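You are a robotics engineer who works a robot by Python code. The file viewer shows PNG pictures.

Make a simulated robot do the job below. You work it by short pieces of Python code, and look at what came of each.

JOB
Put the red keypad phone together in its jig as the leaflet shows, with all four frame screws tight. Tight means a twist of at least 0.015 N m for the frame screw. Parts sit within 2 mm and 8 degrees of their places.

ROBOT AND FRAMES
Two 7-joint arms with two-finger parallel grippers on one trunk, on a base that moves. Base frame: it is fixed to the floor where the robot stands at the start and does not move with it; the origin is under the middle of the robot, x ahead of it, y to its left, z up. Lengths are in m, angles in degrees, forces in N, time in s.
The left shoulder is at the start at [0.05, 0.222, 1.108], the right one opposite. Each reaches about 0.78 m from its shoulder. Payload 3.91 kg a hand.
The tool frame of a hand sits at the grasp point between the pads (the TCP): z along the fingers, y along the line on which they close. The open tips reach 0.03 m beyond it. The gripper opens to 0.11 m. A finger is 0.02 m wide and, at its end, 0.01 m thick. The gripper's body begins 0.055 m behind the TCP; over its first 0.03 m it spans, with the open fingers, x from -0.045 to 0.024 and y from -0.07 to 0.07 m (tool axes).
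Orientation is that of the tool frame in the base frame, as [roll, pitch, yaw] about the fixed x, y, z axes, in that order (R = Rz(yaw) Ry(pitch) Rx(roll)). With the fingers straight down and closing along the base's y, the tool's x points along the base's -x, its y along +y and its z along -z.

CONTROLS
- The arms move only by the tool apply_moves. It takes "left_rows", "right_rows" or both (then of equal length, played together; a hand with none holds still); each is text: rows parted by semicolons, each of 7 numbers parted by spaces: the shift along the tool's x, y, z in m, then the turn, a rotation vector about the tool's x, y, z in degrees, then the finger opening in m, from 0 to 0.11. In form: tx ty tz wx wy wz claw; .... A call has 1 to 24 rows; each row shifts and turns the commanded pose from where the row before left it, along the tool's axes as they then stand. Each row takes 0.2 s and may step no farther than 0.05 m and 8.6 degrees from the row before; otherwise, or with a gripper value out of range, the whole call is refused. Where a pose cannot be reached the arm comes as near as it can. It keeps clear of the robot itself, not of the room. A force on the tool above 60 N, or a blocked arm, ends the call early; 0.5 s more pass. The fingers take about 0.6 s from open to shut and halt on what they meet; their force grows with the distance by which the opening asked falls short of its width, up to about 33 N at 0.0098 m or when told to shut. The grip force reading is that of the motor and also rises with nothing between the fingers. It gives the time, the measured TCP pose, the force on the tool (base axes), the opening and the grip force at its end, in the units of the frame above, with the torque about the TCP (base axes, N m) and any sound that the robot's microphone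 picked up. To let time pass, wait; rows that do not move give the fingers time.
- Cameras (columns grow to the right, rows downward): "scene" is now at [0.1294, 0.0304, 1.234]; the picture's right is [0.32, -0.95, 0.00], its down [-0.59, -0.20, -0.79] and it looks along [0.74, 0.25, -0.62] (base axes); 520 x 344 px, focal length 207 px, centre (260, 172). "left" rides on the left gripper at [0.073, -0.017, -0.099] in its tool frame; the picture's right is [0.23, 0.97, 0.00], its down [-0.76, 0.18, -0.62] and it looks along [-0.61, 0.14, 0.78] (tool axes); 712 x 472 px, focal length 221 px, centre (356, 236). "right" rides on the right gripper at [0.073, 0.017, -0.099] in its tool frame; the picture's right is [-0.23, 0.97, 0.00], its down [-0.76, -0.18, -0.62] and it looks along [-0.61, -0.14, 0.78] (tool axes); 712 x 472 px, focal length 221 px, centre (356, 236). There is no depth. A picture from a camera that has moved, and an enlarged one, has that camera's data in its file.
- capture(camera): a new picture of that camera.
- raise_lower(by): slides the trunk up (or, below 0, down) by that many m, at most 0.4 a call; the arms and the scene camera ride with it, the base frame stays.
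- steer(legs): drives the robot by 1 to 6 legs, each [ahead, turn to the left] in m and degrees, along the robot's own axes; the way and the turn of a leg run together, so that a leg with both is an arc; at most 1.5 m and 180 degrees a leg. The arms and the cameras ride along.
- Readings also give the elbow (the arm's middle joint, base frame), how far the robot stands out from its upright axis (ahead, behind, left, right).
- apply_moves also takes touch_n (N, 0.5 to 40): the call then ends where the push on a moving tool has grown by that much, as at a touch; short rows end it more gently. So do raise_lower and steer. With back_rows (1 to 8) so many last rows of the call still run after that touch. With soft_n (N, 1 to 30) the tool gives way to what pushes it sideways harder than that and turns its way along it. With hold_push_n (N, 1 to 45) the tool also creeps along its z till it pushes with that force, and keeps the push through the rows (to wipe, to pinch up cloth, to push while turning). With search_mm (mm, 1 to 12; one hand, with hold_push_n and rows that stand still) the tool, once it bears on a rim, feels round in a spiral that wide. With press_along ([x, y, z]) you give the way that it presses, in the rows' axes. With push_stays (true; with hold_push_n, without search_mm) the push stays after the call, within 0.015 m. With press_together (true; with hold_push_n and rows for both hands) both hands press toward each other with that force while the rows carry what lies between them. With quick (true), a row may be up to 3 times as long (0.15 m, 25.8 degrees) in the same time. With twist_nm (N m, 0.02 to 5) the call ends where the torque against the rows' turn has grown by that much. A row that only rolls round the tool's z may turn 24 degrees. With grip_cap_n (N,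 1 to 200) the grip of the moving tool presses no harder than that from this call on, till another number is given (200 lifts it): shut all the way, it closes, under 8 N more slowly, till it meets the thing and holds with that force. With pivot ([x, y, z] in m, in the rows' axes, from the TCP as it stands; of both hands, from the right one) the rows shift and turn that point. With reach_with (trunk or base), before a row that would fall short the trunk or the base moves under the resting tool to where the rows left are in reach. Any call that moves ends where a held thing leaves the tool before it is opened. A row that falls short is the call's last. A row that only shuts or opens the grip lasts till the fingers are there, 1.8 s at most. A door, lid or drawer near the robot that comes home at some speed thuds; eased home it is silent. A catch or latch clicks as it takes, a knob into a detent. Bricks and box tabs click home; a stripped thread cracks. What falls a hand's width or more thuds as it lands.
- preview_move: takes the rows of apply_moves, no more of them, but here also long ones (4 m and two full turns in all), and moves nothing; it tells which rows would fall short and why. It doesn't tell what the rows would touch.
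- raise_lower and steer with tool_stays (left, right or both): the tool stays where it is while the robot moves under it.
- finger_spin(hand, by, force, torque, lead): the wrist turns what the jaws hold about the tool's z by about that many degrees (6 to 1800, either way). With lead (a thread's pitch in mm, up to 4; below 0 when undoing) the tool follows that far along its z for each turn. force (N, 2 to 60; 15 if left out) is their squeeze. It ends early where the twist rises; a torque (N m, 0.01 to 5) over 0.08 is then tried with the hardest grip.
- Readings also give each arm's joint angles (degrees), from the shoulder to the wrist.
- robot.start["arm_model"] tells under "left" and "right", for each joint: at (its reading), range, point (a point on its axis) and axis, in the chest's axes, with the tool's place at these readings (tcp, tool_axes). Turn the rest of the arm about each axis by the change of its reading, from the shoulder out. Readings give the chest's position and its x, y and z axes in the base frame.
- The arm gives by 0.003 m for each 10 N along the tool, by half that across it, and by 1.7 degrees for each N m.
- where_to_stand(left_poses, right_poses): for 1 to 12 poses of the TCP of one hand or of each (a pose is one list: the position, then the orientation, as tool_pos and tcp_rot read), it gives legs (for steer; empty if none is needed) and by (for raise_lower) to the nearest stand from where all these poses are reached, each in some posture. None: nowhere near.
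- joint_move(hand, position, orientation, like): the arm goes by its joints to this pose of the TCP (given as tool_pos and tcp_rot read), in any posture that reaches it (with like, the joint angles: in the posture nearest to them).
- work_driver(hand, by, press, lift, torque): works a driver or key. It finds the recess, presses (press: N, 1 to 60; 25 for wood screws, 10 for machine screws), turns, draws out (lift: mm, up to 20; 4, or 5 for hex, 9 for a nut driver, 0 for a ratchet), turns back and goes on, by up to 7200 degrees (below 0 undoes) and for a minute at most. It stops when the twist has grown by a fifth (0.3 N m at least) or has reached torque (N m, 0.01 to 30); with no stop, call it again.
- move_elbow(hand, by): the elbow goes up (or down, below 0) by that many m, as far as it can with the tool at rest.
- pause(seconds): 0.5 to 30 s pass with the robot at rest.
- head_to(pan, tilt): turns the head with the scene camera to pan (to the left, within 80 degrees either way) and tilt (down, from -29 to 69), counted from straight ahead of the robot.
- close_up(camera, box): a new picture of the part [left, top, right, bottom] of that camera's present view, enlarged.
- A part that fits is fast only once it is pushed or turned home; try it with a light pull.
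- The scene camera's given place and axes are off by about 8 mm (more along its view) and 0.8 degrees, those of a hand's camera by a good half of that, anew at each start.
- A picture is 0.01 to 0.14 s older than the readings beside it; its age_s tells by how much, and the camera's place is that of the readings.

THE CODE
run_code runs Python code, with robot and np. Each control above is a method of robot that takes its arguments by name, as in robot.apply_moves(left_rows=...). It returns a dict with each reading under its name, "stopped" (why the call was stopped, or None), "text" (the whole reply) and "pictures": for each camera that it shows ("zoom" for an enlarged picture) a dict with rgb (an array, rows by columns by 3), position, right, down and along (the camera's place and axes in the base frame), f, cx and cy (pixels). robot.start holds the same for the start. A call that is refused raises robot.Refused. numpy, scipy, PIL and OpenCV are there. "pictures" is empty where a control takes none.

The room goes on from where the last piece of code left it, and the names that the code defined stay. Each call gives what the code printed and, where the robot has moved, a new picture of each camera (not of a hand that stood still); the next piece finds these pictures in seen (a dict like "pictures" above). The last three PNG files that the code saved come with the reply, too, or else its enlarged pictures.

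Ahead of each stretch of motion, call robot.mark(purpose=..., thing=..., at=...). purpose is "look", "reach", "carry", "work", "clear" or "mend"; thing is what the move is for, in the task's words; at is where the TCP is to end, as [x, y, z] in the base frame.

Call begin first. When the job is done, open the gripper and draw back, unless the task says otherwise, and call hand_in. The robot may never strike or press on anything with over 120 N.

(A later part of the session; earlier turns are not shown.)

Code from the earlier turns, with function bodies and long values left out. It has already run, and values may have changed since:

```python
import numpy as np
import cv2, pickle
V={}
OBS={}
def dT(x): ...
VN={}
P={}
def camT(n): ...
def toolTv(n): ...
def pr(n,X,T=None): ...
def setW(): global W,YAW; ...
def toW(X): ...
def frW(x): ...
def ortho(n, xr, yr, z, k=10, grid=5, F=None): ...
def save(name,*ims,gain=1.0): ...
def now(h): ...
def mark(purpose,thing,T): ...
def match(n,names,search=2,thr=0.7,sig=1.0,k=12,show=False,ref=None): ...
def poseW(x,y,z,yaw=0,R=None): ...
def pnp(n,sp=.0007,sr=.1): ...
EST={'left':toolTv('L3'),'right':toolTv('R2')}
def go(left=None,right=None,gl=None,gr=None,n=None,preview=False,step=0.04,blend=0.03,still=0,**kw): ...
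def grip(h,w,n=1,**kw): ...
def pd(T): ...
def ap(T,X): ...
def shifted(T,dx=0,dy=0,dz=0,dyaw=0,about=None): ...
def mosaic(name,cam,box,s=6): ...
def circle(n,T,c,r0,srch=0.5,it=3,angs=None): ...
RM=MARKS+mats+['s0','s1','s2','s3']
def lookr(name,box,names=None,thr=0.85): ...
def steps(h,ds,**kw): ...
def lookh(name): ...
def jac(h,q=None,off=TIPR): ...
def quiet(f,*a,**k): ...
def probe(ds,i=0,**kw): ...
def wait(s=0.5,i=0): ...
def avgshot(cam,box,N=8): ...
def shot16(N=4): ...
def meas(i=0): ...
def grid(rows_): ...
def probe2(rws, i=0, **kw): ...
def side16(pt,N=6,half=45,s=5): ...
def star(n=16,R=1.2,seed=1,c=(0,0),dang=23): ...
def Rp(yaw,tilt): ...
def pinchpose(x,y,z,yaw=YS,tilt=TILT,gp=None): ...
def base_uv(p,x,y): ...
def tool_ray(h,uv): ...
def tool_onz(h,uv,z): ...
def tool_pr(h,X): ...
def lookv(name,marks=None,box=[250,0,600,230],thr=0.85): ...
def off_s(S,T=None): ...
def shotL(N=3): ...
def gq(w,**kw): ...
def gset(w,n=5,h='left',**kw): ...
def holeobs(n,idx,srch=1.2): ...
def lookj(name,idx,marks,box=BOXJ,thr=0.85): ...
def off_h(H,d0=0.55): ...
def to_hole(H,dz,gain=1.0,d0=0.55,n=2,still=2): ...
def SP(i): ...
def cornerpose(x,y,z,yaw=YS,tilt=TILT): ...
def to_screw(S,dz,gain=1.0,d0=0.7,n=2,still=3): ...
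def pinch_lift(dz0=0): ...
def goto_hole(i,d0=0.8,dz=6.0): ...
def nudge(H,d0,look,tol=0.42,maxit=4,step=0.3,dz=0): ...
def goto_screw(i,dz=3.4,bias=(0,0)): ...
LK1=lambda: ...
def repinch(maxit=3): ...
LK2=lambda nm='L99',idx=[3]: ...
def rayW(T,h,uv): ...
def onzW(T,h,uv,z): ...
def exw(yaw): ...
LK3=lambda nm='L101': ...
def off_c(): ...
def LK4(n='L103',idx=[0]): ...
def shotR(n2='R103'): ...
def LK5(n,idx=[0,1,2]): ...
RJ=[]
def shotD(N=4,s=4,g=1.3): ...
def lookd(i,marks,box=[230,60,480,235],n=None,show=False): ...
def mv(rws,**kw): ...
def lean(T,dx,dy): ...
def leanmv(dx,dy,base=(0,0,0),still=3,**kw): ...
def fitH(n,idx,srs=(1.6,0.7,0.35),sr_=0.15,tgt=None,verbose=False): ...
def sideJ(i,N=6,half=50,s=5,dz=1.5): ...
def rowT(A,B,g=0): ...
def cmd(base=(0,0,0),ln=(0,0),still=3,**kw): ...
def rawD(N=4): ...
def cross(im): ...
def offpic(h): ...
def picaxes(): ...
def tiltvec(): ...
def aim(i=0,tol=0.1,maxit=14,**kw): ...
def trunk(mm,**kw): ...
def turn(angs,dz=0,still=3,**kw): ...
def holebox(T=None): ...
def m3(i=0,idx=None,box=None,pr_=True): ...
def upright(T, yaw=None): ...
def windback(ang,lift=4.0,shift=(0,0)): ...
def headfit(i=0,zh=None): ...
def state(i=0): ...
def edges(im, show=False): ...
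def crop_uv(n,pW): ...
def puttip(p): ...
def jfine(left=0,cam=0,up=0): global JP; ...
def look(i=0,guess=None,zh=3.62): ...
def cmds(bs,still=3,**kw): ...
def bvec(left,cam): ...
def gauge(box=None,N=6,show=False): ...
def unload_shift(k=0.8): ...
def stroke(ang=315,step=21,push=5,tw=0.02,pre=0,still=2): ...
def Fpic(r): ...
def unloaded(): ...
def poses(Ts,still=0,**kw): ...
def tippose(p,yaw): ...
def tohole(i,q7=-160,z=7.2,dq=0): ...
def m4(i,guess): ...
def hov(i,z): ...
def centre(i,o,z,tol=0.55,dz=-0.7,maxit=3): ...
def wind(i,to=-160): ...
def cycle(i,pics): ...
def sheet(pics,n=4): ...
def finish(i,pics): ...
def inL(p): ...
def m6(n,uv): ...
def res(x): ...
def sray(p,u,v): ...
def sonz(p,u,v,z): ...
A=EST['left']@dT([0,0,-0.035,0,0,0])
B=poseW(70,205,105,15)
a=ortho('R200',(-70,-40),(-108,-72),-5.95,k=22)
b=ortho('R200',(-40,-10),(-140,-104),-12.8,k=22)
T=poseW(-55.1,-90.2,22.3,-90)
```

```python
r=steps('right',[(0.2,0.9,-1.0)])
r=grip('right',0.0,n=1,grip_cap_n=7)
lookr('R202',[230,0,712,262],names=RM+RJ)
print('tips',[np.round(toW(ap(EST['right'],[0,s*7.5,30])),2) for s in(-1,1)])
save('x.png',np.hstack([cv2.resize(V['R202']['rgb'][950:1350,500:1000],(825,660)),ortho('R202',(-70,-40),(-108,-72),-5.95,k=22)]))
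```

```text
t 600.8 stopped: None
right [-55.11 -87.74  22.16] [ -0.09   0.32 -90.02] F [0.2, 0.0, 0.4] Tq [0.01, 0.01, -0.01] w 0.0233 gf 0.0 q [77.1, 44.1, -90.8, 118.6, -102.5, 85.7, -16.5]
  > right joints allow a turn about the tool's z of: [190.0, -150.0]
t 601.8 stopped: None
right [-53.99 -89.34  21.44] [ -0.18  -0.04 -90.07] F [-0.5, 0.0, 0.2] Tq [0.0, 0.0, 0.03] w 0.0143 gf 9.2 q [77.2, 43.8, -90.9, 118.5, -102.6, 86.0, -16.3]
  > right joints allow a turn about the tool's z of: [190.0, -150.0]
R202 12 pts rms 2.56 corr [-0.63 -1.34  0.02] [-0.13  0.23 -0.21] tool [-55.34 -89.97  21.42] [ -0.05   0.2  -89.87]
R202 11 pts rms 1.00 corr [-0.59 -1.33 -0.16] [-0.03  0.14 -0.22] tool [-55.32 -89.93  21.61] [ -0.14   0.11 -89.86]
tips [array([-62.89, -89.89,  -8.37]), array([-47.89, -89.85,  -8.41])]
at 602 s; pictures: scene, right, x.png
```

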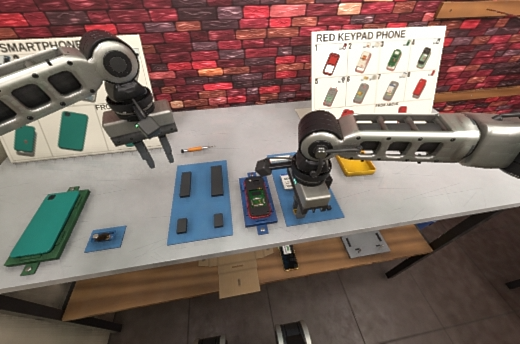

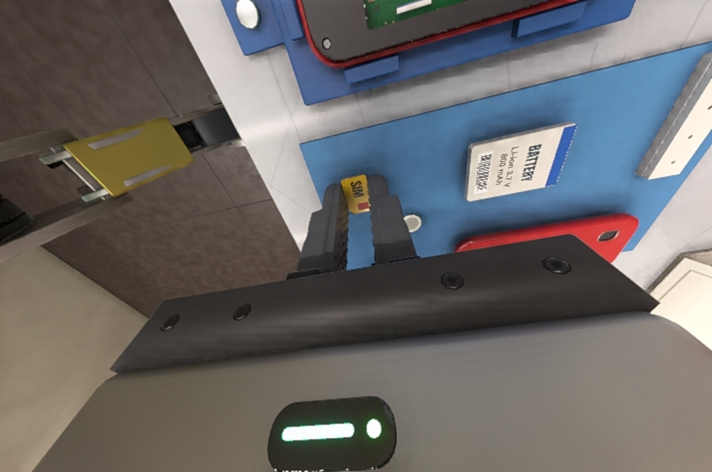

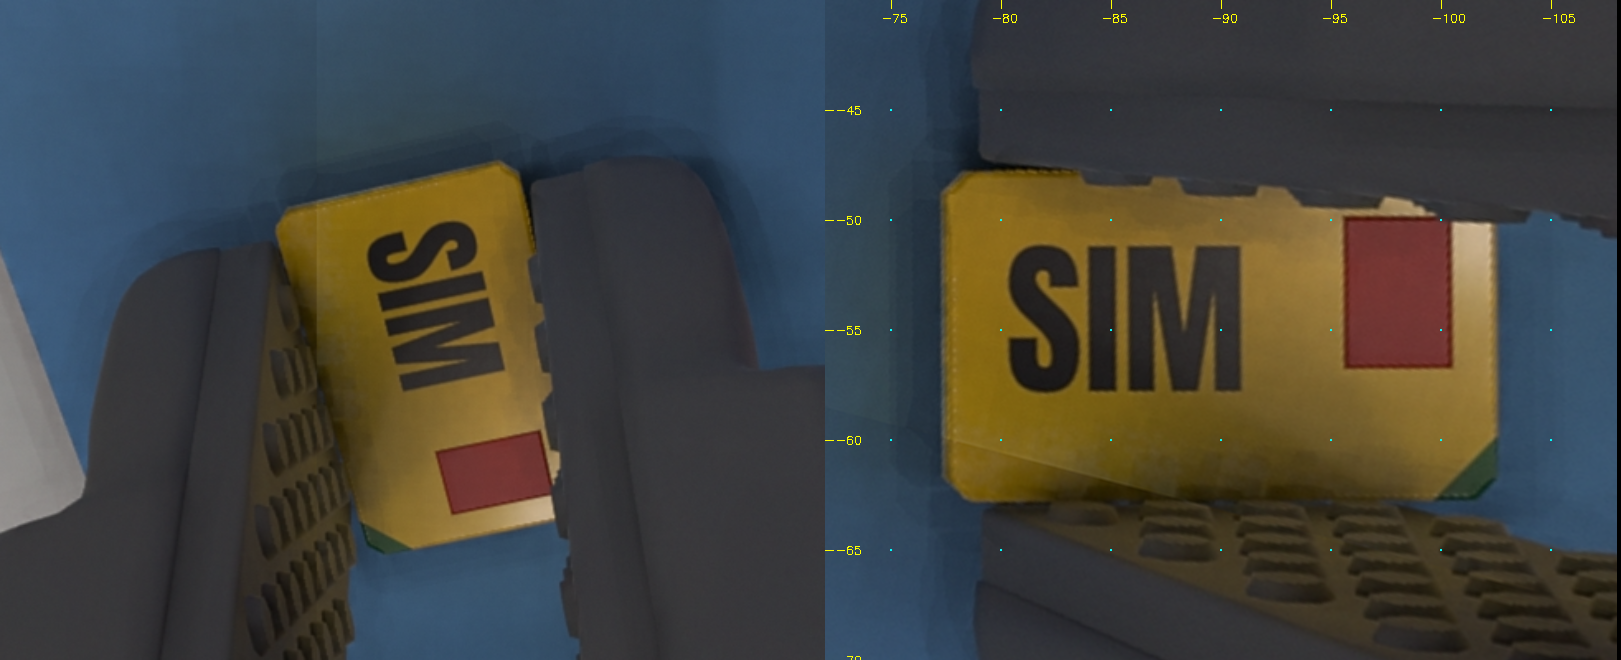

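```python
SIM1=poseW(-55.3,-90.1,-5.95,R=np.eye(3));INS=np.linalg.inv(EST['right'])@SIM1;print(INS[:3,3]*1e3)
T=poseW(-16.6,0.3,41,-90);mark('carry','SIM card',poseW(-16.6,0.3,30.5,-90))
r=go(right=[shifted(EST['right'],0,0,28),shifted(T,-3,-12,14),T],gr=0,n=9,blend=0.025)
def lookp(n,idx=(0,1,2,3),box=(130,0,600,262),names=None):
    mosaic(n,'right',list(box));VN[n]=np.zeros(6);names=names or (RJ+[k for k in RM if k[0]=='j'])
    m=match(n,names,search=3,thr=0.85,sig=1.0)
    if len(m)>=3: quiet(pnp,n);m=match(n,names,search=0.8,thr=0.85,sig=1.0)
    g=fitH(n,list(idx),srs=(1.2,0.6,0.35));pnp(n,sp=.003,sr=.15);EST['right']=toolTv(n);print('  marks',[k[0] for k in m],'holes',g)
lookp('R203')
print(pd(EST['right']@INS))
save('x.png',np.hstack([ortho('R203',(-42,22),(-24,24),z,k=13) for z in(-0.1,5.73)]))
```

```text
[-0.2221  0.0856 27.5566]
t 604.1 stopped: None
right [-14.01   2.87  39.68] [  0.23  -0.24 -89.9 ] F [-0.4, 0.0, 0.7] Tq [-0.02, -0.01, 0.04] w 0.0142 gf 9.5 q [79.7, 24.6, -88.9, 103.2, -99.9, 89.2, -12.9]
  > right joints allow a turn about the tool's z of: [190.0, -160.0]
R203 6 pts rms 2.81 corr [-1.75 -2.2  -0.5 ] [ 0.15 -0.17 -0.07] tool [-16.21   1.11  40.17] [  0.08  -0.41 -89.83]
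  marks ['r4', 'r5', 'j13'] holes {0: [0.0, -0.02], 1: [0.02, -0.04], 2: [0.0, 0.01]}
(array([-16.09,   0.7 ,  12.62]), array([-0.52, -0.22,  0.03]))
at 604 s; pictures: scene, right, x.png
```

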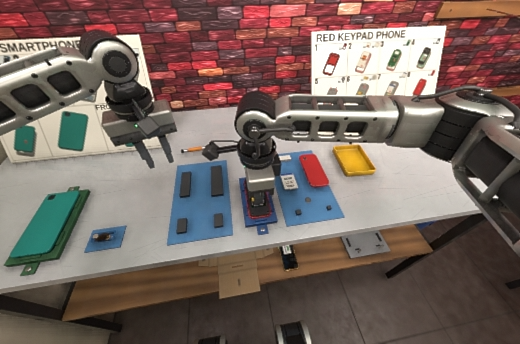

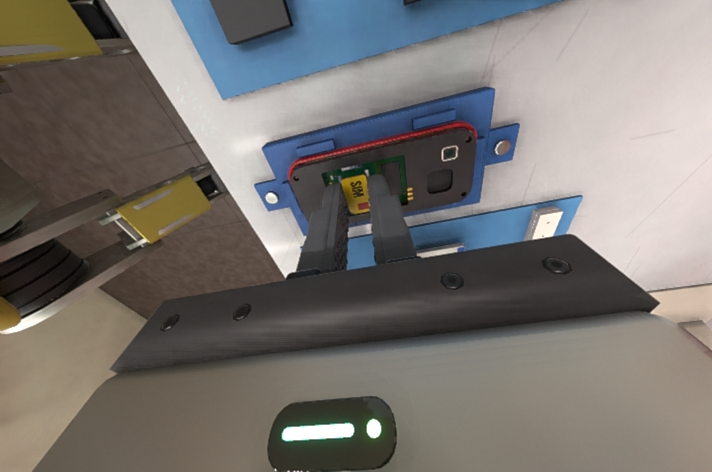

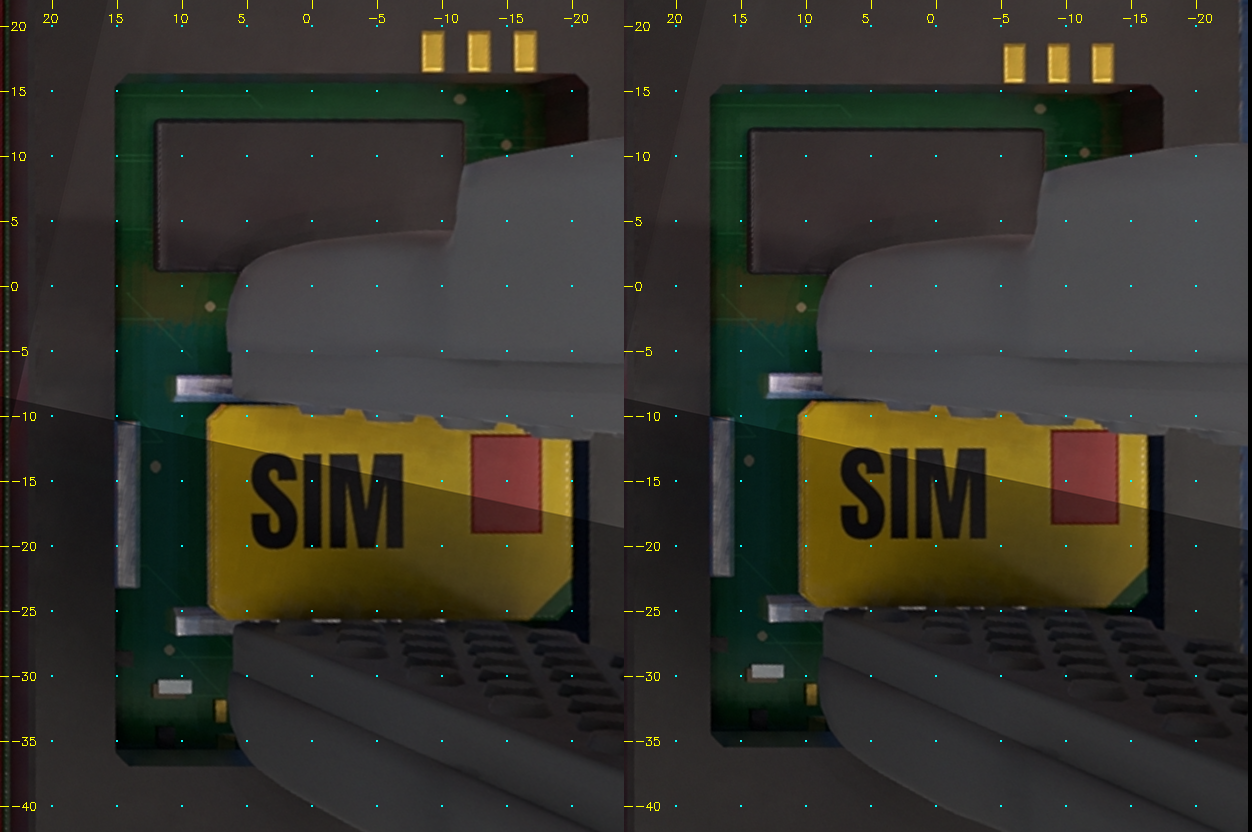

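```python
r=steps('right',[(-0.2,-0.3,-3),(-0.1,-0.3,-3),(0,0,-2),(0,0,-1.2)],touch_n=3)
lookp('R204');print(pd(EST['right']@INS))
save('x.png',np.hstack([ortho('R204',(-42,8),(-24,24),z,k=14) for z in(-0.1,pd(EST['right']@INS)[0][2])]))
```

```text
t 605.2 stopped: None
right [-15.51   1.41  31.08] [  0.21  -0.08 -89.98] F [-0.3, -0.6, -0.2] Tq [0.0, -0.03, 0.02] w 0.0142 gf 8.5 q [78.9, 24.8, -89.5, 103.0, -100.9, 88.4, -13.2]
  > right joints allow a turn about the tool's z of: [190.0, -160.0]
R204 12 pts rms 6.97 corr [-1.49 -0.48 -0.21] [ 0.09 -0.91 -0.18] tool [-16.    -0.08  31.29] [  0.11  -0.99 -89.81]
  marks ['r4', 'r5', 'j0', 'j1', 'j2', 'j11', 'j12', 'j13', 'j14'] holes {0: [0.13, -0.21], 1: [-0.04, -0.04], 2: [0.14, -0.06]}
(array([-15.85,  -0.78,   3.74]), array([-1.1 , -0.26,  0.05]))
at 605 s; pictures: scene, right, x.png
```

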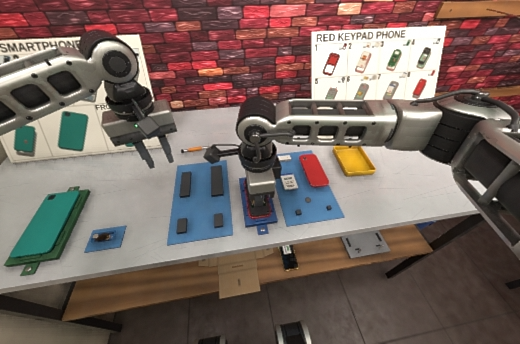

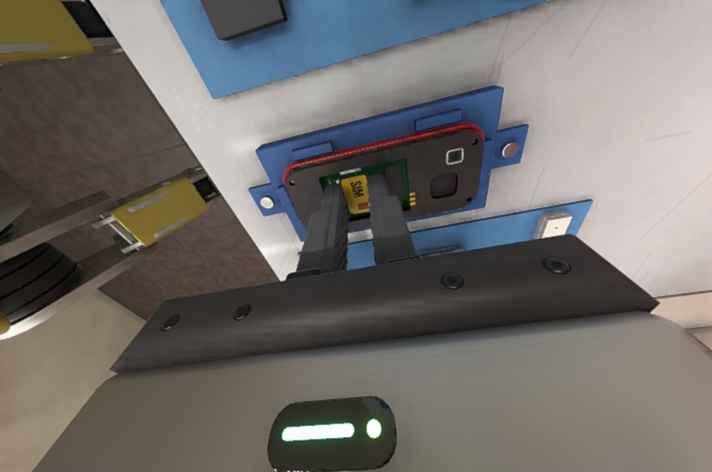

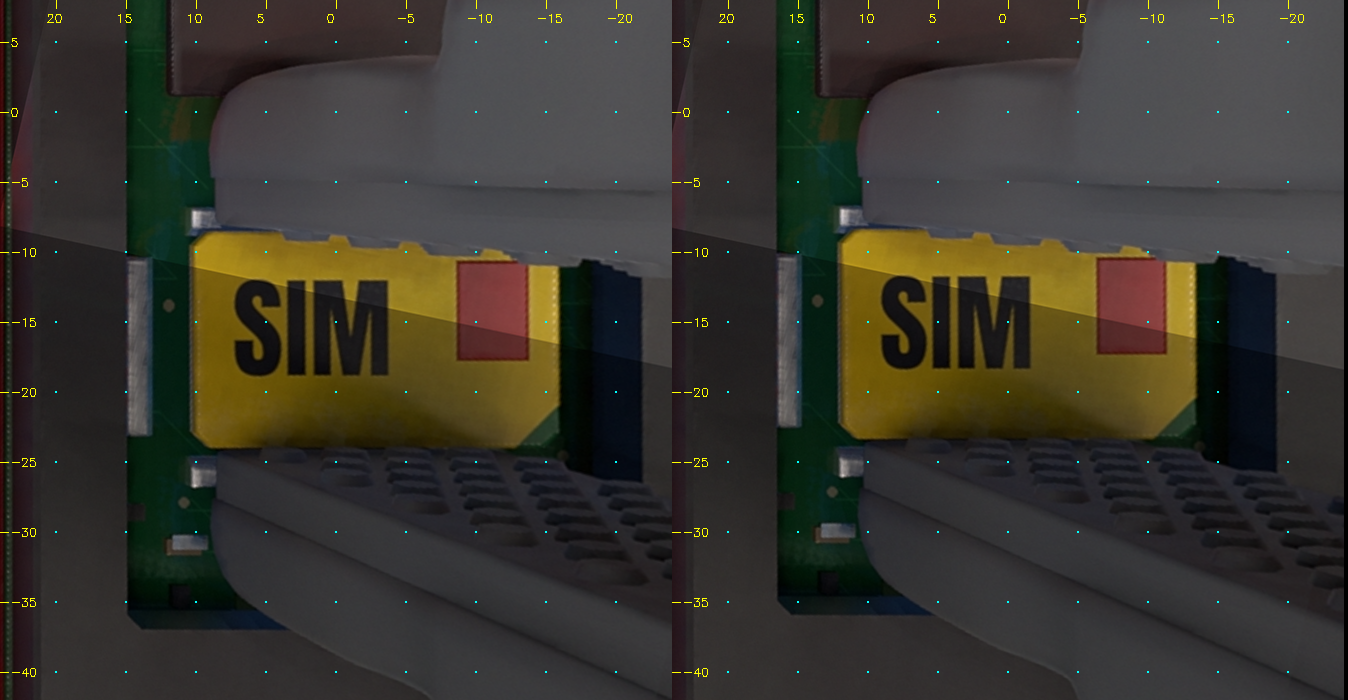

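```python
def fith(n,idx=(0,1,2,3),T0=None):
    for k in [k for k in OBS if k[0]==n]: OBS.pop(k)
    best=None;T0=EST['right'] if T0 is None else T0
    for d in [(0,0),(1.2,0),(-1.2,0),(0,1.2),(0,-1.2),(2,2),(-2,2),(2,-2),(-2,-2)]:
        VN[n]=np.zeros(6);D=np.linalg.inv(toolTv(n))@shifted(T0,d[0],d[1],0);VN[n][:3]=D[:3,3]
        g=fitH(n,list(idx),srs=(1.4,0.8,0.4,0.3))
        if best is None or len(g)>len(best[1]): best=(VN[n].copy(),g)
        if len(g)>=min(3,len(idx)): break
    VN[n]=best[0];g=fitH(n,list(idx),srs=(0.4,0.3));pnp(n,sp=.003,sr=.15);EST['right']=toolTv(n);print('   holes',g)
fith('R204');print(pd(EST['right']@INS))
save('x.png',np.hstack([ortho('R204',(-42,8),(-24,24),z,k=14) for z in(-0.1,pd(EST['right']@INS)[0][2])]))
```

```text
R204 4 pts rms 0.41 corr [-1.73 -0.62 -0.13] [-0.04 -0.19 -0.22] tool [-16.14  -0.32  31.21] [  0.25  -0.28 -89.76]
   holes {0: [-0.01, 0.02], 1: [0.01, -0.02], 2: [-0.01, 0.0], 3: [-0.1, 0.05]}
(array([-15.93,  -0.67,   3.66]), array([-0.38, -0.39,  0.1 ]))
at 605 s; pictures: x.png
```

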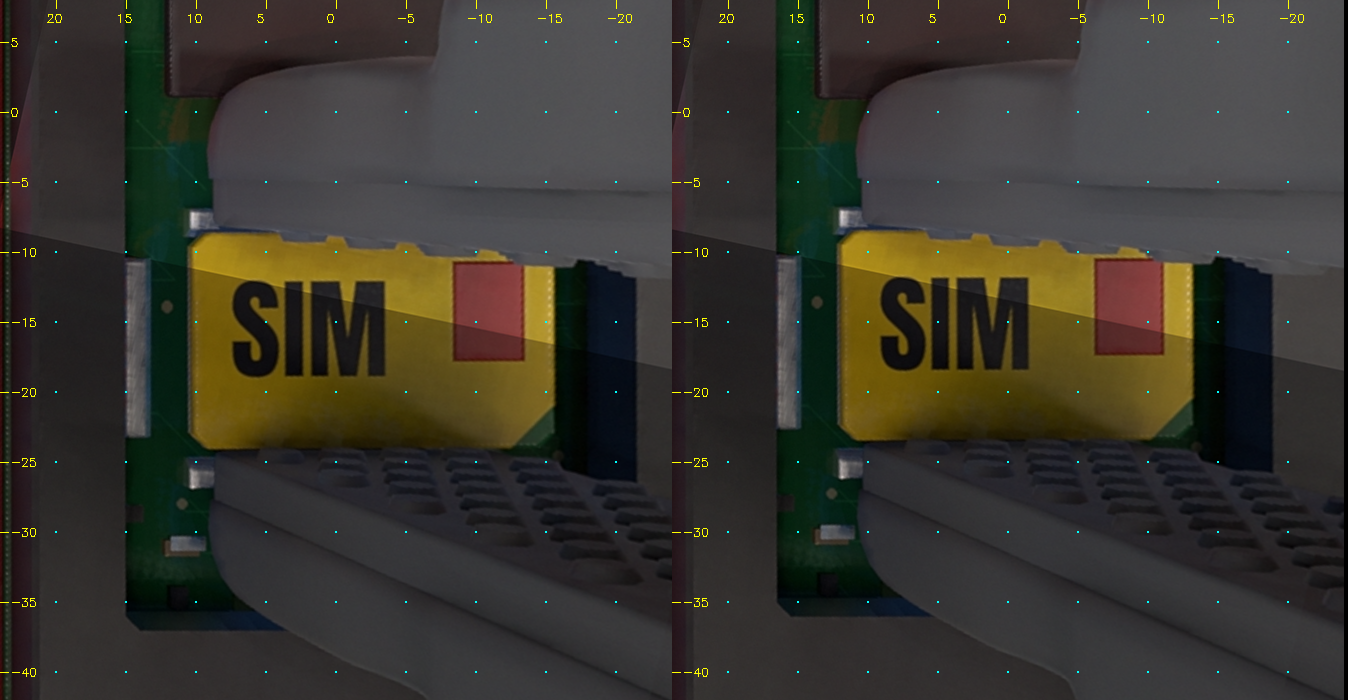

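```python
def lookh(n,idx=(0,1,2,3),box=(230,90,540,262)):
    mosaic(n,'right',list(box));fith(n,idx)
r=steps('right',[(-0.7,0.7,-0.6)])
lookh('R205');print(pd(EST['right']@INS))
save('x.png',np.hstack([ortho('R205',(-42,8),(-24,24),z,k=14) for z in(-0.1,pd(EST['right']@INS)[0][2])]))
```

```text
t 605.6 stopped: None
right [-14.84   1.9   30.99] [  0.12  -0.07 -89.89] F [0.3, -0.4, 0.7] Tq [0.0, 0.0, -0.02] w 0.0142 gf 8.8 q [78.8, 24.6, -89.5, 103.0, -101.0, 88.4, -12.9]
  > right joints allow a turn about the tool's z of: [190.0, -160.0]
R205 3 pts rms 0.15 corr [-0.91 -2.05 -0.27] [-0.07 -0.21 -0.09] tool [-16.89   0.98  31.26] [  0.19  -0.28 -89.8 ]
   holes {0: [-0.01, 0.02], 1: [0.01, -0.02], 2: [-0.0, -0.0]}
(array([-16.71,   0.63,   3.71]), array([-0.38, -0.34,  0.06]))
at 606 s; pictures: scene, x.png
```

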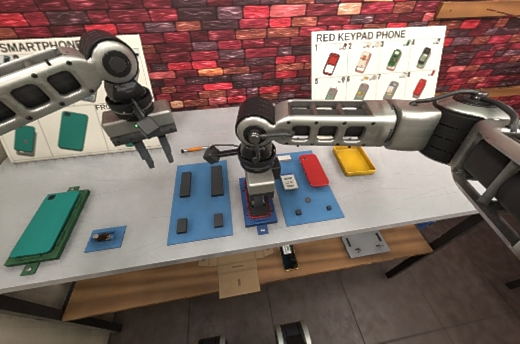

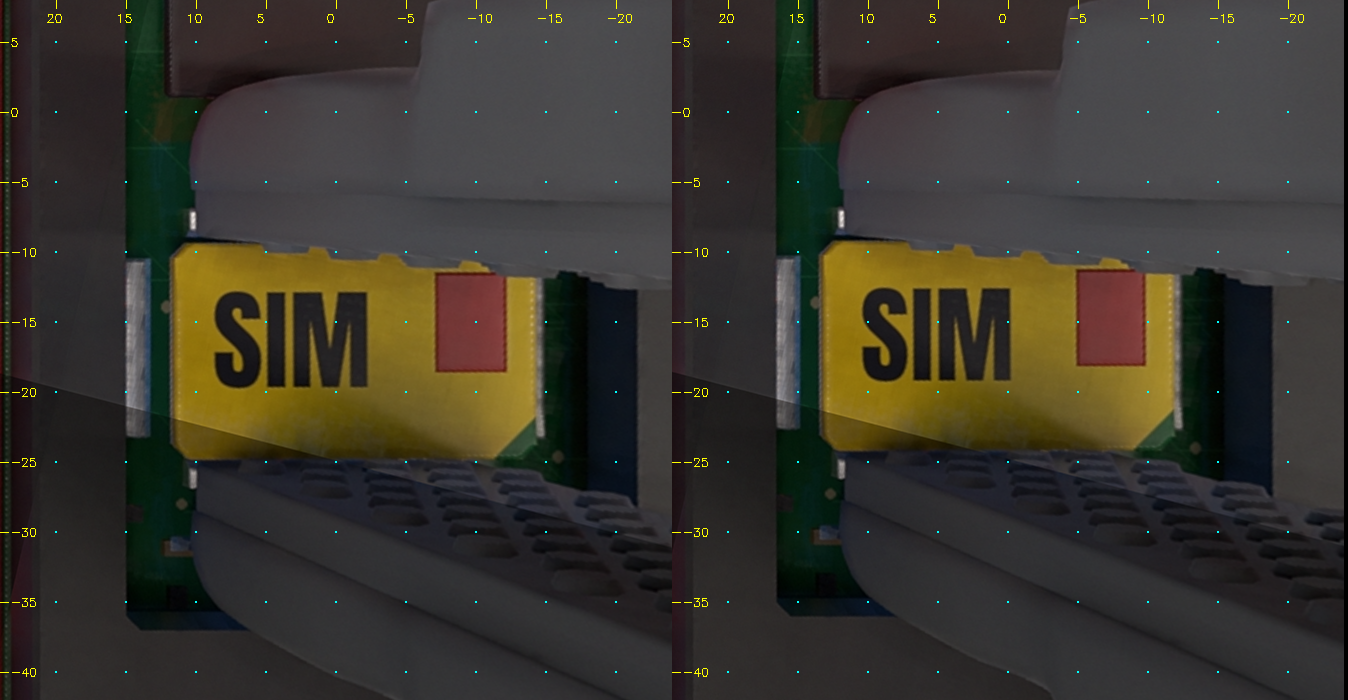

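```python
r=steps('right',[(0.1,-0.65,-0.7)])
lookh('R206');print(pd(EST['right']@INS))
save('x.png',np.hstack([ortho('R206',(-42,8),(-24,24),z,k=14) for z in(-0.1,pd(EST['right']@INS)[0][2])]))
```

```text
t 606.1 stopped: None
right [-16.23   2.28  29.27] [  0.21  -0.15 -89.98] F [0.2, 0.4, 0.4] Tq [0.0, -0.02, -0.01] w 0.0142 gf 9.1 q [78.7, 24.8, -89.6, 103.1, -101.1, 88.3, -13.0]
  > right joints allow a turn about the tool's z of: [190.0, -160.0]
R206 4 pts rms 0.66 corr [-2.23 -0.95 -0.96] [ 0.09 -0.2  -0.14] tool [-17.18   0.05  30.23] [  0.12  -0.35 -89.84]
   holes {0: [-0.0, 0.02], 1: [0.01, -0.02], 2: [-0.01, 0.0], 3: [0.21, -0.0]}
(array([-17.04,  -0.34,   2.68]), array([-0.46, -0.26,  0.01]))
at 606 s; pictures: scene, x.png
```

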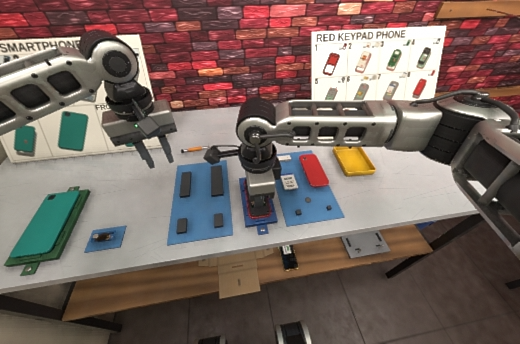

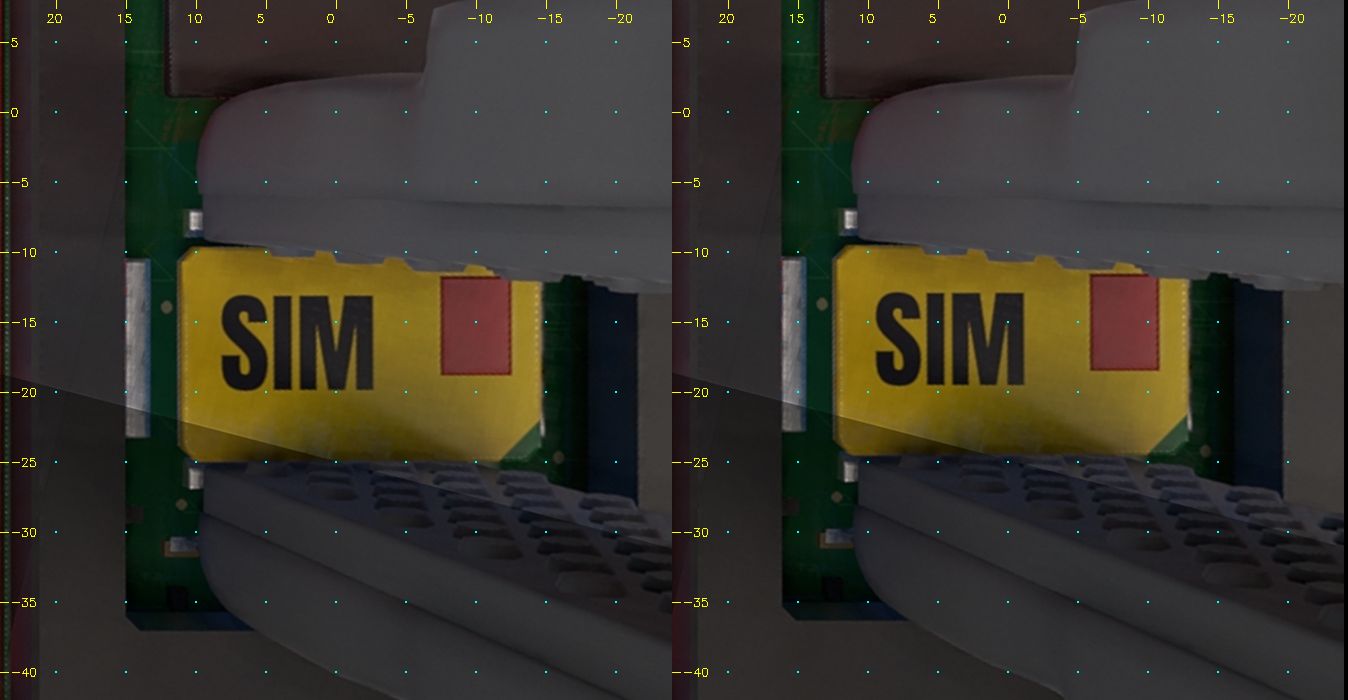

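```python
mark('clear','SIM card',shifted(EST['right'],0,0,25))
r=gset(0.0176,n=2,h='right');print(r['right_wrist_force'],r['right_torque'],[l for l in r['text'].split('\n') if 'heard' in l])
lookh('R207')
save('x.png',ortho('R207',(-42,8),(-24,24),-0.3,k=18))
```

```text
ask 0.0176 t 606.7 w 0.0175 gf 0.1 F [0.02, -0.19, 0.09] None
[0.6, -1.8, -0.2] [0.01, 0.01, 0.0] []
R207 3 pts rms 0.15 corr [-0.86 -0.98  0.34] [-0.   -0.17 -0.29] tool [-16.59  -0.03  29.93] [  0.19  -0.32 -90.15]
   holes {0: [-0.01, 0.02], 1: [0.01, -0.02], 2: [-0.0, 0.01]}
at 607 s; pictures: scene, x.png
```

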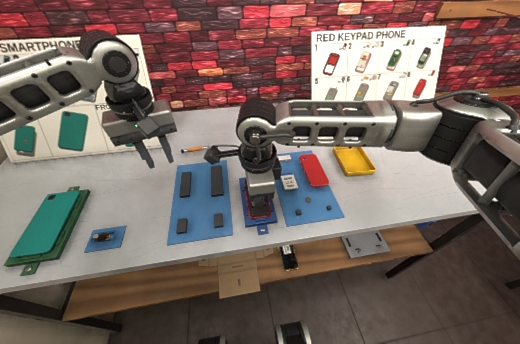

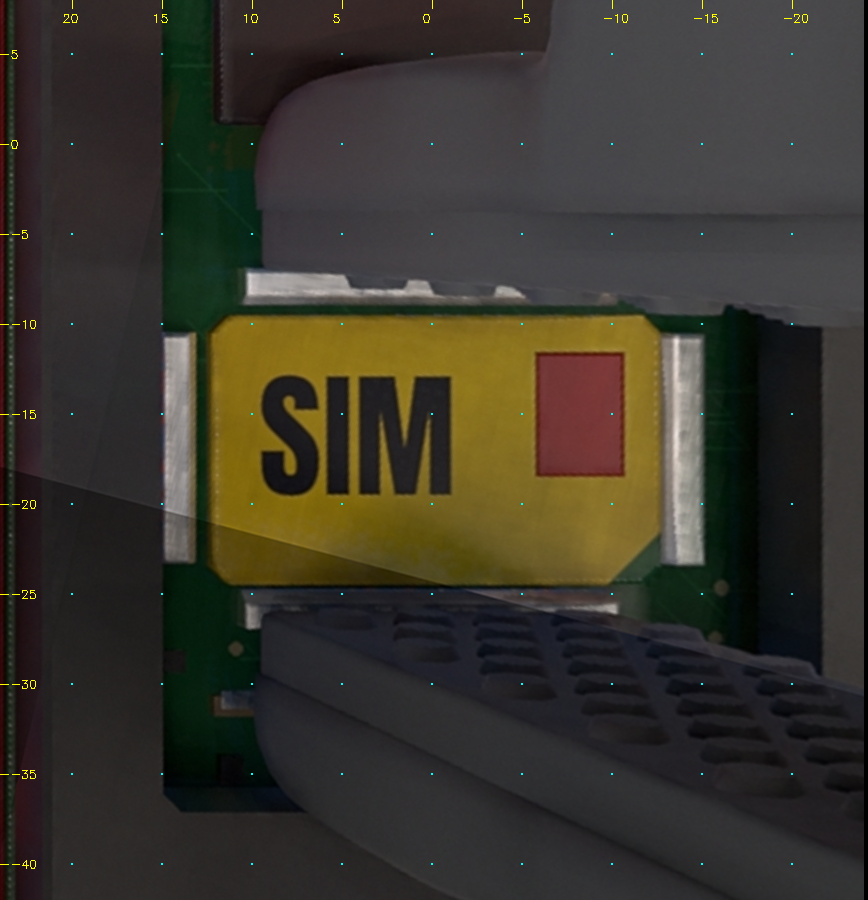

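```python
T=poseW(-23.4,-123.5,31,-90);mark('reach','round speaker',poseW(-23.4,-123.5,15,-90))
r=go(right=[shifted(EST['right'],0.8,0,26),shifted(T,0,18,22),T],gr=lambda s:0.0176 if s<0.3 else 0.024,n=10,blend=0.02)
lookr('R208',[150,0,712,262],names=RM+RJ)
c,ra,e=circle('R208',W,(-23.4,-123.5,-12.8),4.8,0.8,4);print('inner',c,ra,e)
save('x.png',ortho('R208',(-40,-6),(-140,-106),-12.8,k=22))
```

```text
t 609.1 stopped: None
right [ -22.9  -120.35   29.51] [ -0.2    0.07 -90.18] F [0.5, -0.3, -0.3] Tq [0.0, 0.0, 0.02] w 0.0246 gf 0.1 q [78.4, 47.5, -89.5, 112.9, -100.0, 85.8, -25.5]
  > right joints allow a turn about the tool's z of: [200.0, -140.0]
R208 10 pts rms 3.51 corr [-2.77 -1.53 -0.42] [-0.18  0.24  0.02] tool [ -24.44 -123.11   29.93] [ -0.01   0.31 -90.2 ]
R208 9 pts rms 1.05 corr [-2.74 -1.41 -0.69] [-0.01  0.1  -0.03] tool [ -24.32 -123.09   30.2 ] [ -0.19   0.17 -90.15]
inner [ -23.4683 -123.9559  -12.8   ] 4.8731448371695585 0.08741541336635494
at 609 s; pictures: scene, right, x.png
```

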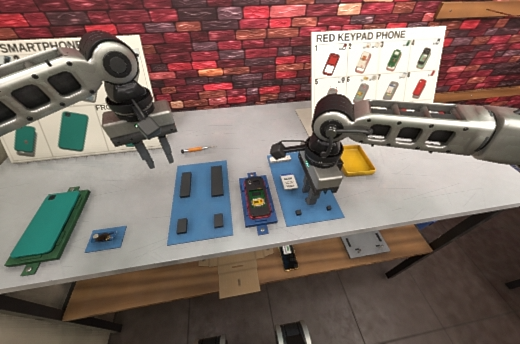

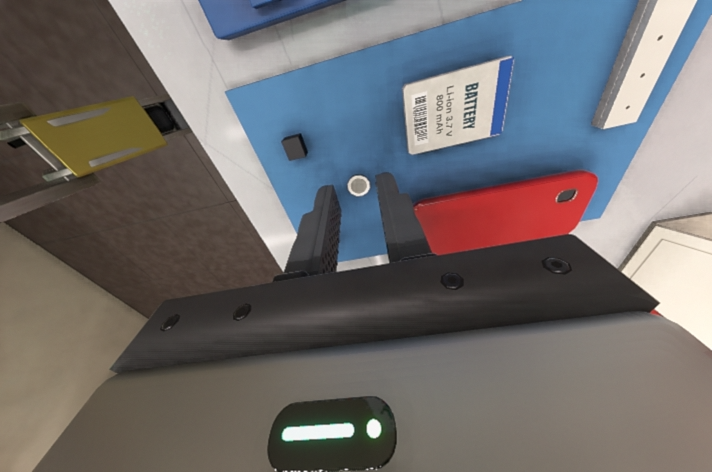

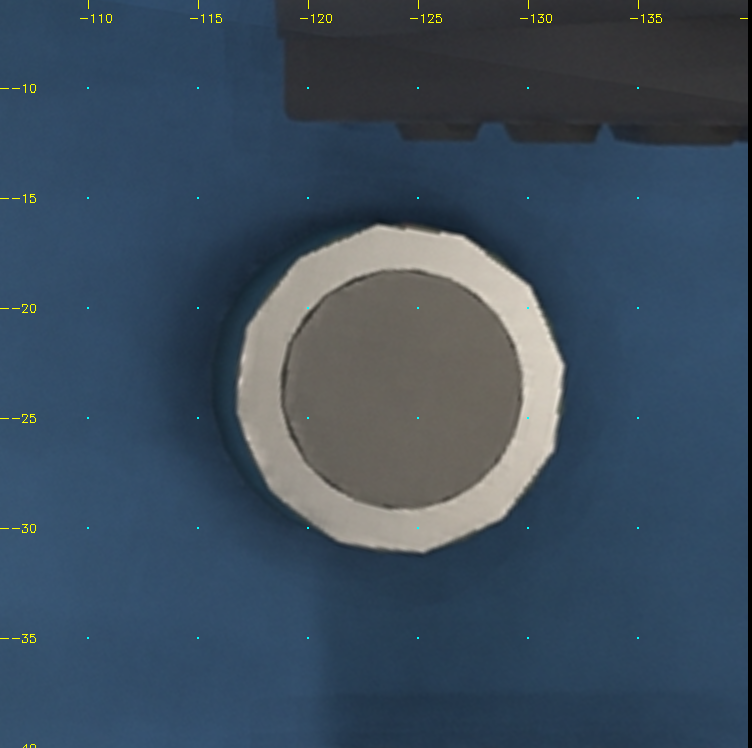

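```python
rays=[]
for n in [k for k in V if k[0] in 'RL' and k in VN]:
    try:
        uv=pr(n,frW([-23.6,-124.2,-13]));h,w=V[n]['rgb'].shape[:2]
        if not(60<uv[0]<w-60 and 60<uv[1]<h-60): continue
        c,ra,e=circle(n,W,(-23.6,-124.2,-13.3),5.45,1.0,4)
        if c is None or e>0.08 or abs(ra-5.45)>0.1: continue
        cam=toW(camT(n)[:3,3]);rays.append((cam,(c-cam)/np.linalg.norm(c-cam)));print(n,np.round(cam),np.round(c,2),round(ra,2),round(e,3))
    except Exception as ex: pass
A=sum(np.eye(3)-np.outer(d,d) for o,d in rays);b=sum((np.eye(3)-np.outer(d,d))@o for o,d in rays);COIN=np.linalg.solve(A,b);print(COIN)
z=robot.close_up(camera='scene',box=[285,190,335,222])['pictures']['zoom'];save('x.png',cv2.resize(z['rgb'],None,fx=2,fy=2,interpolation=cv2.INTER_CUBIC))
```

```text
R1 [-91. -32. 424.] [ -23.32 -123.92  -13.3 ] 5.52 0.034
R2 [ -83. -188.  232.] [ -23.19 -123.62  -13.3 ] 5.52 0.025
R21 [ -83. -188.  232.] [ -23.47 -124.02  -13.3 ] 5.51 0.021
R200 [-41. -29. 158.] [ -23.58 -124.54  -13.3 ] 5.48 0.038
R202 [-42. -25. 117.] [ -23.55 -124.69  -13.3 ] 5.55 0.028
R208 [-10. -59. 126.] [ -23.74 -124.5   -13.3 ] 5.51 0.016
[ -23.5932 -123.9891  -12.3903]
at 609 s; pictures: x.png
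```

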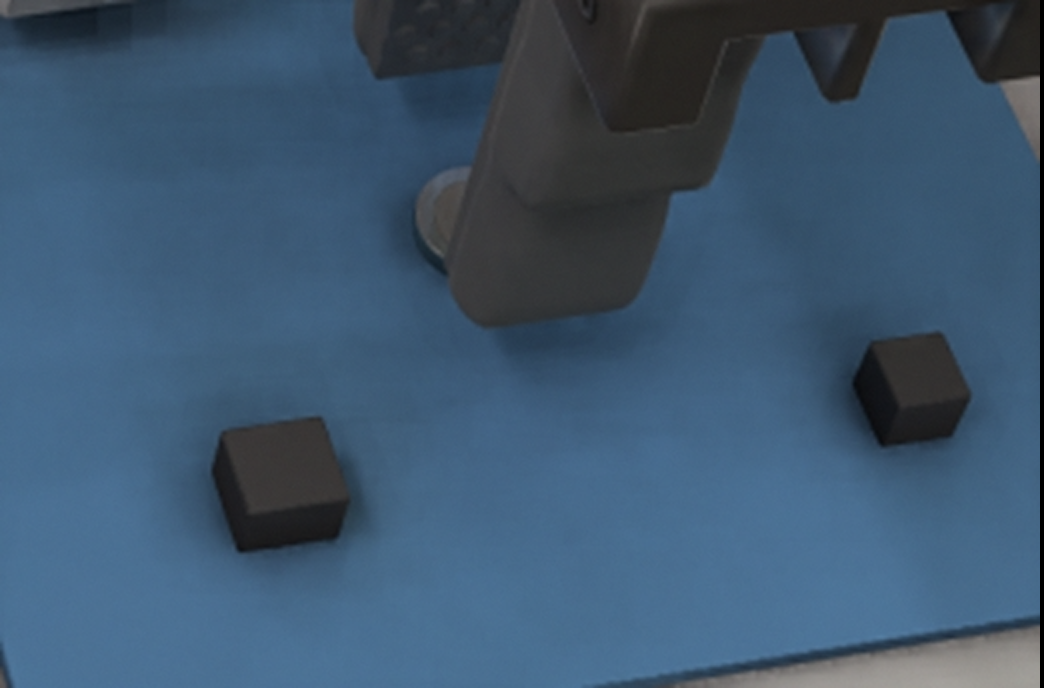

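```python
T=poseW(-23.6,-124.0,14.8,-90)
r=go(right=[T],gr=0.022,n=4)
lookr('R209',[150,0,712,262],names=RM+RJ)
print('tips',[np.round(toW(ap(EST['right'],[0,s*11,30])),2) for s in(-1,1)])
```

```text
t 610.5 stopped: None
right [ -23.49 -122.87   14.95] [  0.09  -0.03 -89.99] F [-0.1, 0.2, -1.3] Tq [-0.03, -0.03, 0.0] w 0.0241 gf 0.0 q [76.8, 47.4, -90.4, 112.3, -102.2, 84.1, -26.1]
  > right joints allow a turn about the tool's z of: [200.0, -140.0]
R209 10 pts rms 4.02 corr [-1.66 -0.09 -0.14] [-0.28  0.26 -0.13] tool [ -23.58 -124.52   15.08] [  0.37   0.24 -89.86]
R209 8 pts rms 0.36 corr [-1.6   0.02 -0.51] [ 0.05  0.02 -0.1 ] tool [ -23.47 -124.47   15.46] [  0.04  -0.01 -89.89]
tips [array([ -34.45, -124.49,  -14.55]), array([ -12.45, -124.45,  -14.53])]
at 611 s; pictures: scene, right, 4720_zoom.png, 4721_zoom.png, 4722_zoom.png
```

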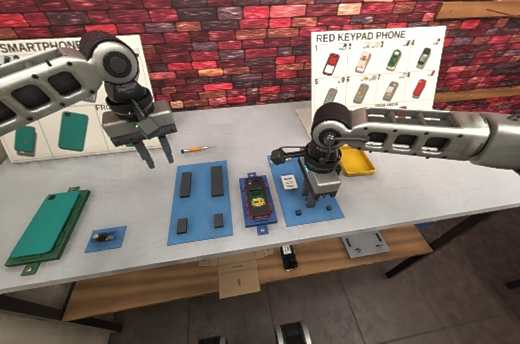

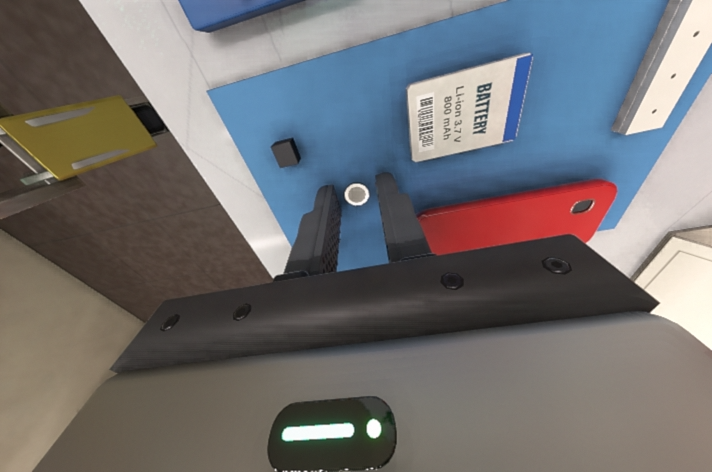

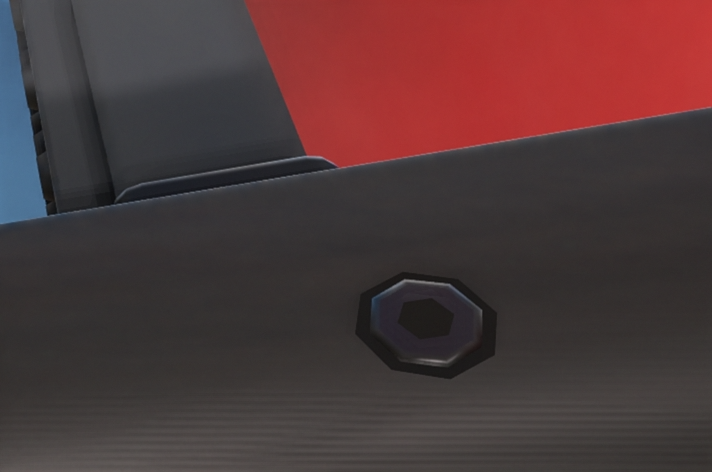

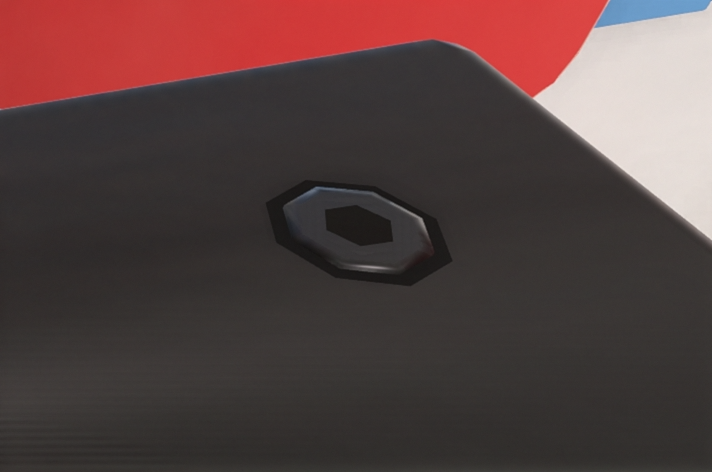

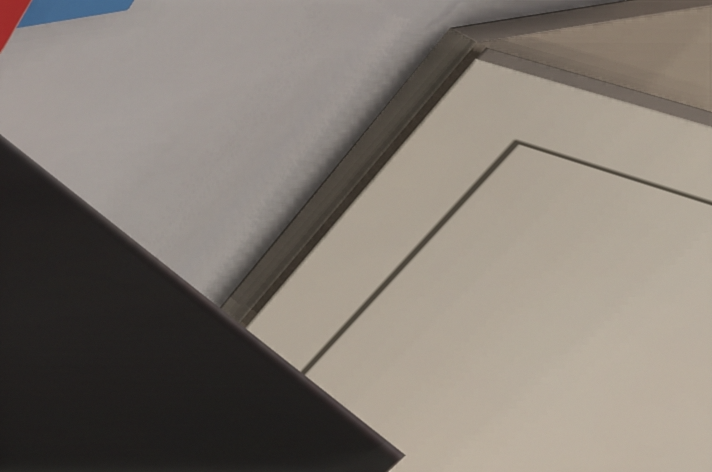

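```python
r=grip('right',0.0,n=1,grip_cap_n=7)
lookr('R210',[150,0,712,262],names=RM+RJ)
c,ra,e=circle('R210',W,(-23.5,-124,-12.45),5.47,0.8,4);print(c,ra,e)
INC=np.linalg.inv(EST['right'])@poseW(*c,R=np.eye(3));print(INC[:3,3]*1e3)
save('x.png',ortho('R210',(-40,-6),(-140,-106),-12.6,k=22))
```

```text
t 611.7 stopped: None
right [ -23.44 -122.88   15.05] [  0.11  -0.03 -89.98] F [-0.2, -0.1, 0.1] Tq [-0.01, -0.01, -0.01] w 0.0143 gf 7.2 q [76.8, 47.4, -90.4, 112.3, -102.2, 84.1, -26.1]
  > right joints allow a turn about the tool's z of: [200.0, -140.0]
R210 10 pts rms 3.98 corr [-1.69 -0.07 -0.14] [-0.25  0.27 -0.13] tool [ -23.5  -124.57   15.19] [  0.36   0.24 -89.85]
R210 9 pts rms 1.10 corr [-1.68  0.02 -0.45] [-0.06  0.09 -0.17] tool [ -23.42 -124.56   15.5 ] [  0.16   0.06 -89.8 ]
[ -23.2387 -124.1196  -12.45  ] 5.481812726492295 0.015271615900068092
[ 0.4123  0.098  27.9479]
at 612 s; pictures: scene, right, x.png
```

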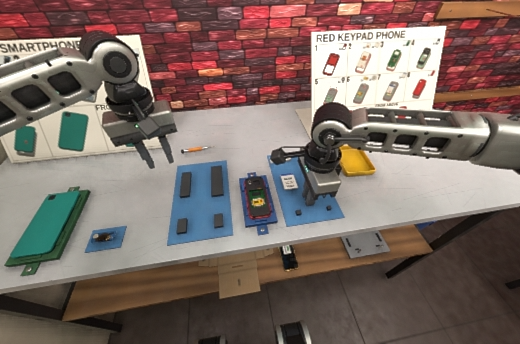

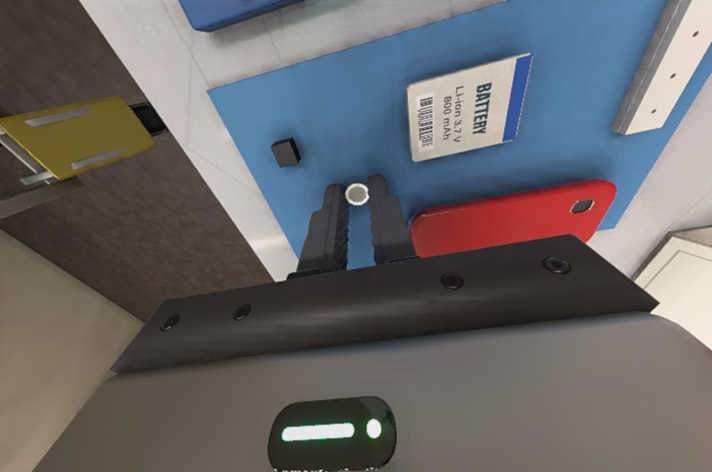

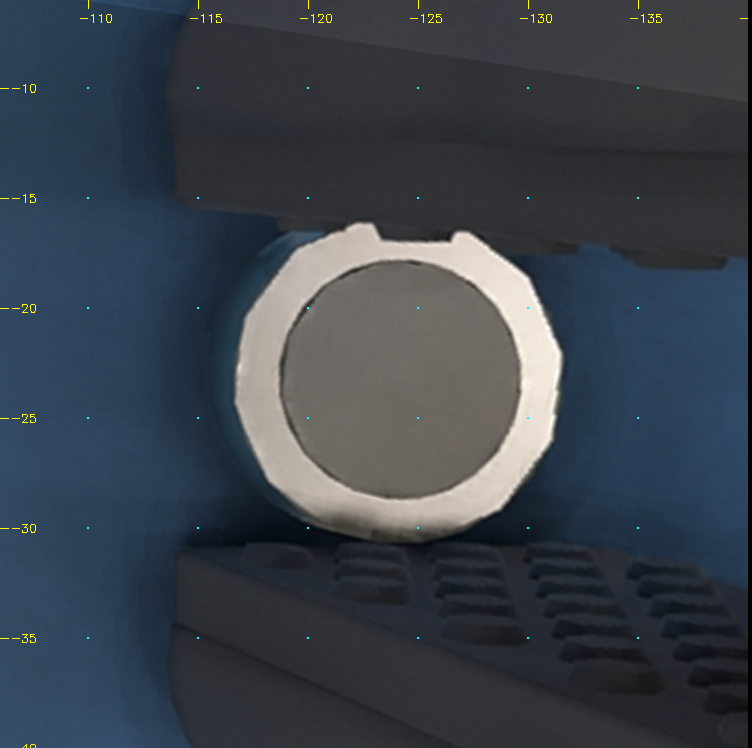

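```python
T=poseW(35.9,-5.3,41,-90);mark('carry','round speaker',poseW(35.9,-5.3,36,-90))
r=go(right=[shifted(EST['right'],0,0,32),shifted(T,-8,-16,13),T],gr=0,n=10,blend=0.03)
lookh('R211',box=(150,60,480,262));print(pd(EST['right']@INC))
zc_=pd(EST['right']@INC)[0][2]
save('x.png',np.hstack([ortho('R211',(20,56),(-24,16),z,k=18) for z in(5.73,zc_)]))
```

```text
t 614.0 stopped: None
right [37.76 -3.28 38.47] [  0.1   -0.05 -89.95] F [0.6, 0.3, -0.1] Tq [0.0, 0.02, -0.01] w 0.0143 gf 7.2 q [80.2, 21.9, -88.0, 90.4, -99.1, 88.5, -23.0]
  > right joints allow a turn about the tool's z of: [200.0, -150.0]
R211 3 pts rms 0.13 corr [-0.97 -1.25 -0.95] [ 0.05 -0.09 -0.21] tool [36.51 -4.26 39.41] [  0.05  -0.13 -89.74]
   holes {1: [0.01, -0.0], 2: [-0.01, -0.01], 3: [0.0, 0.02]}
(array([36.64, -3.91, 11.47]), array([-0.19,  0.11,  0.06]))
at 614 s; pictures: scene, right, x.png
```

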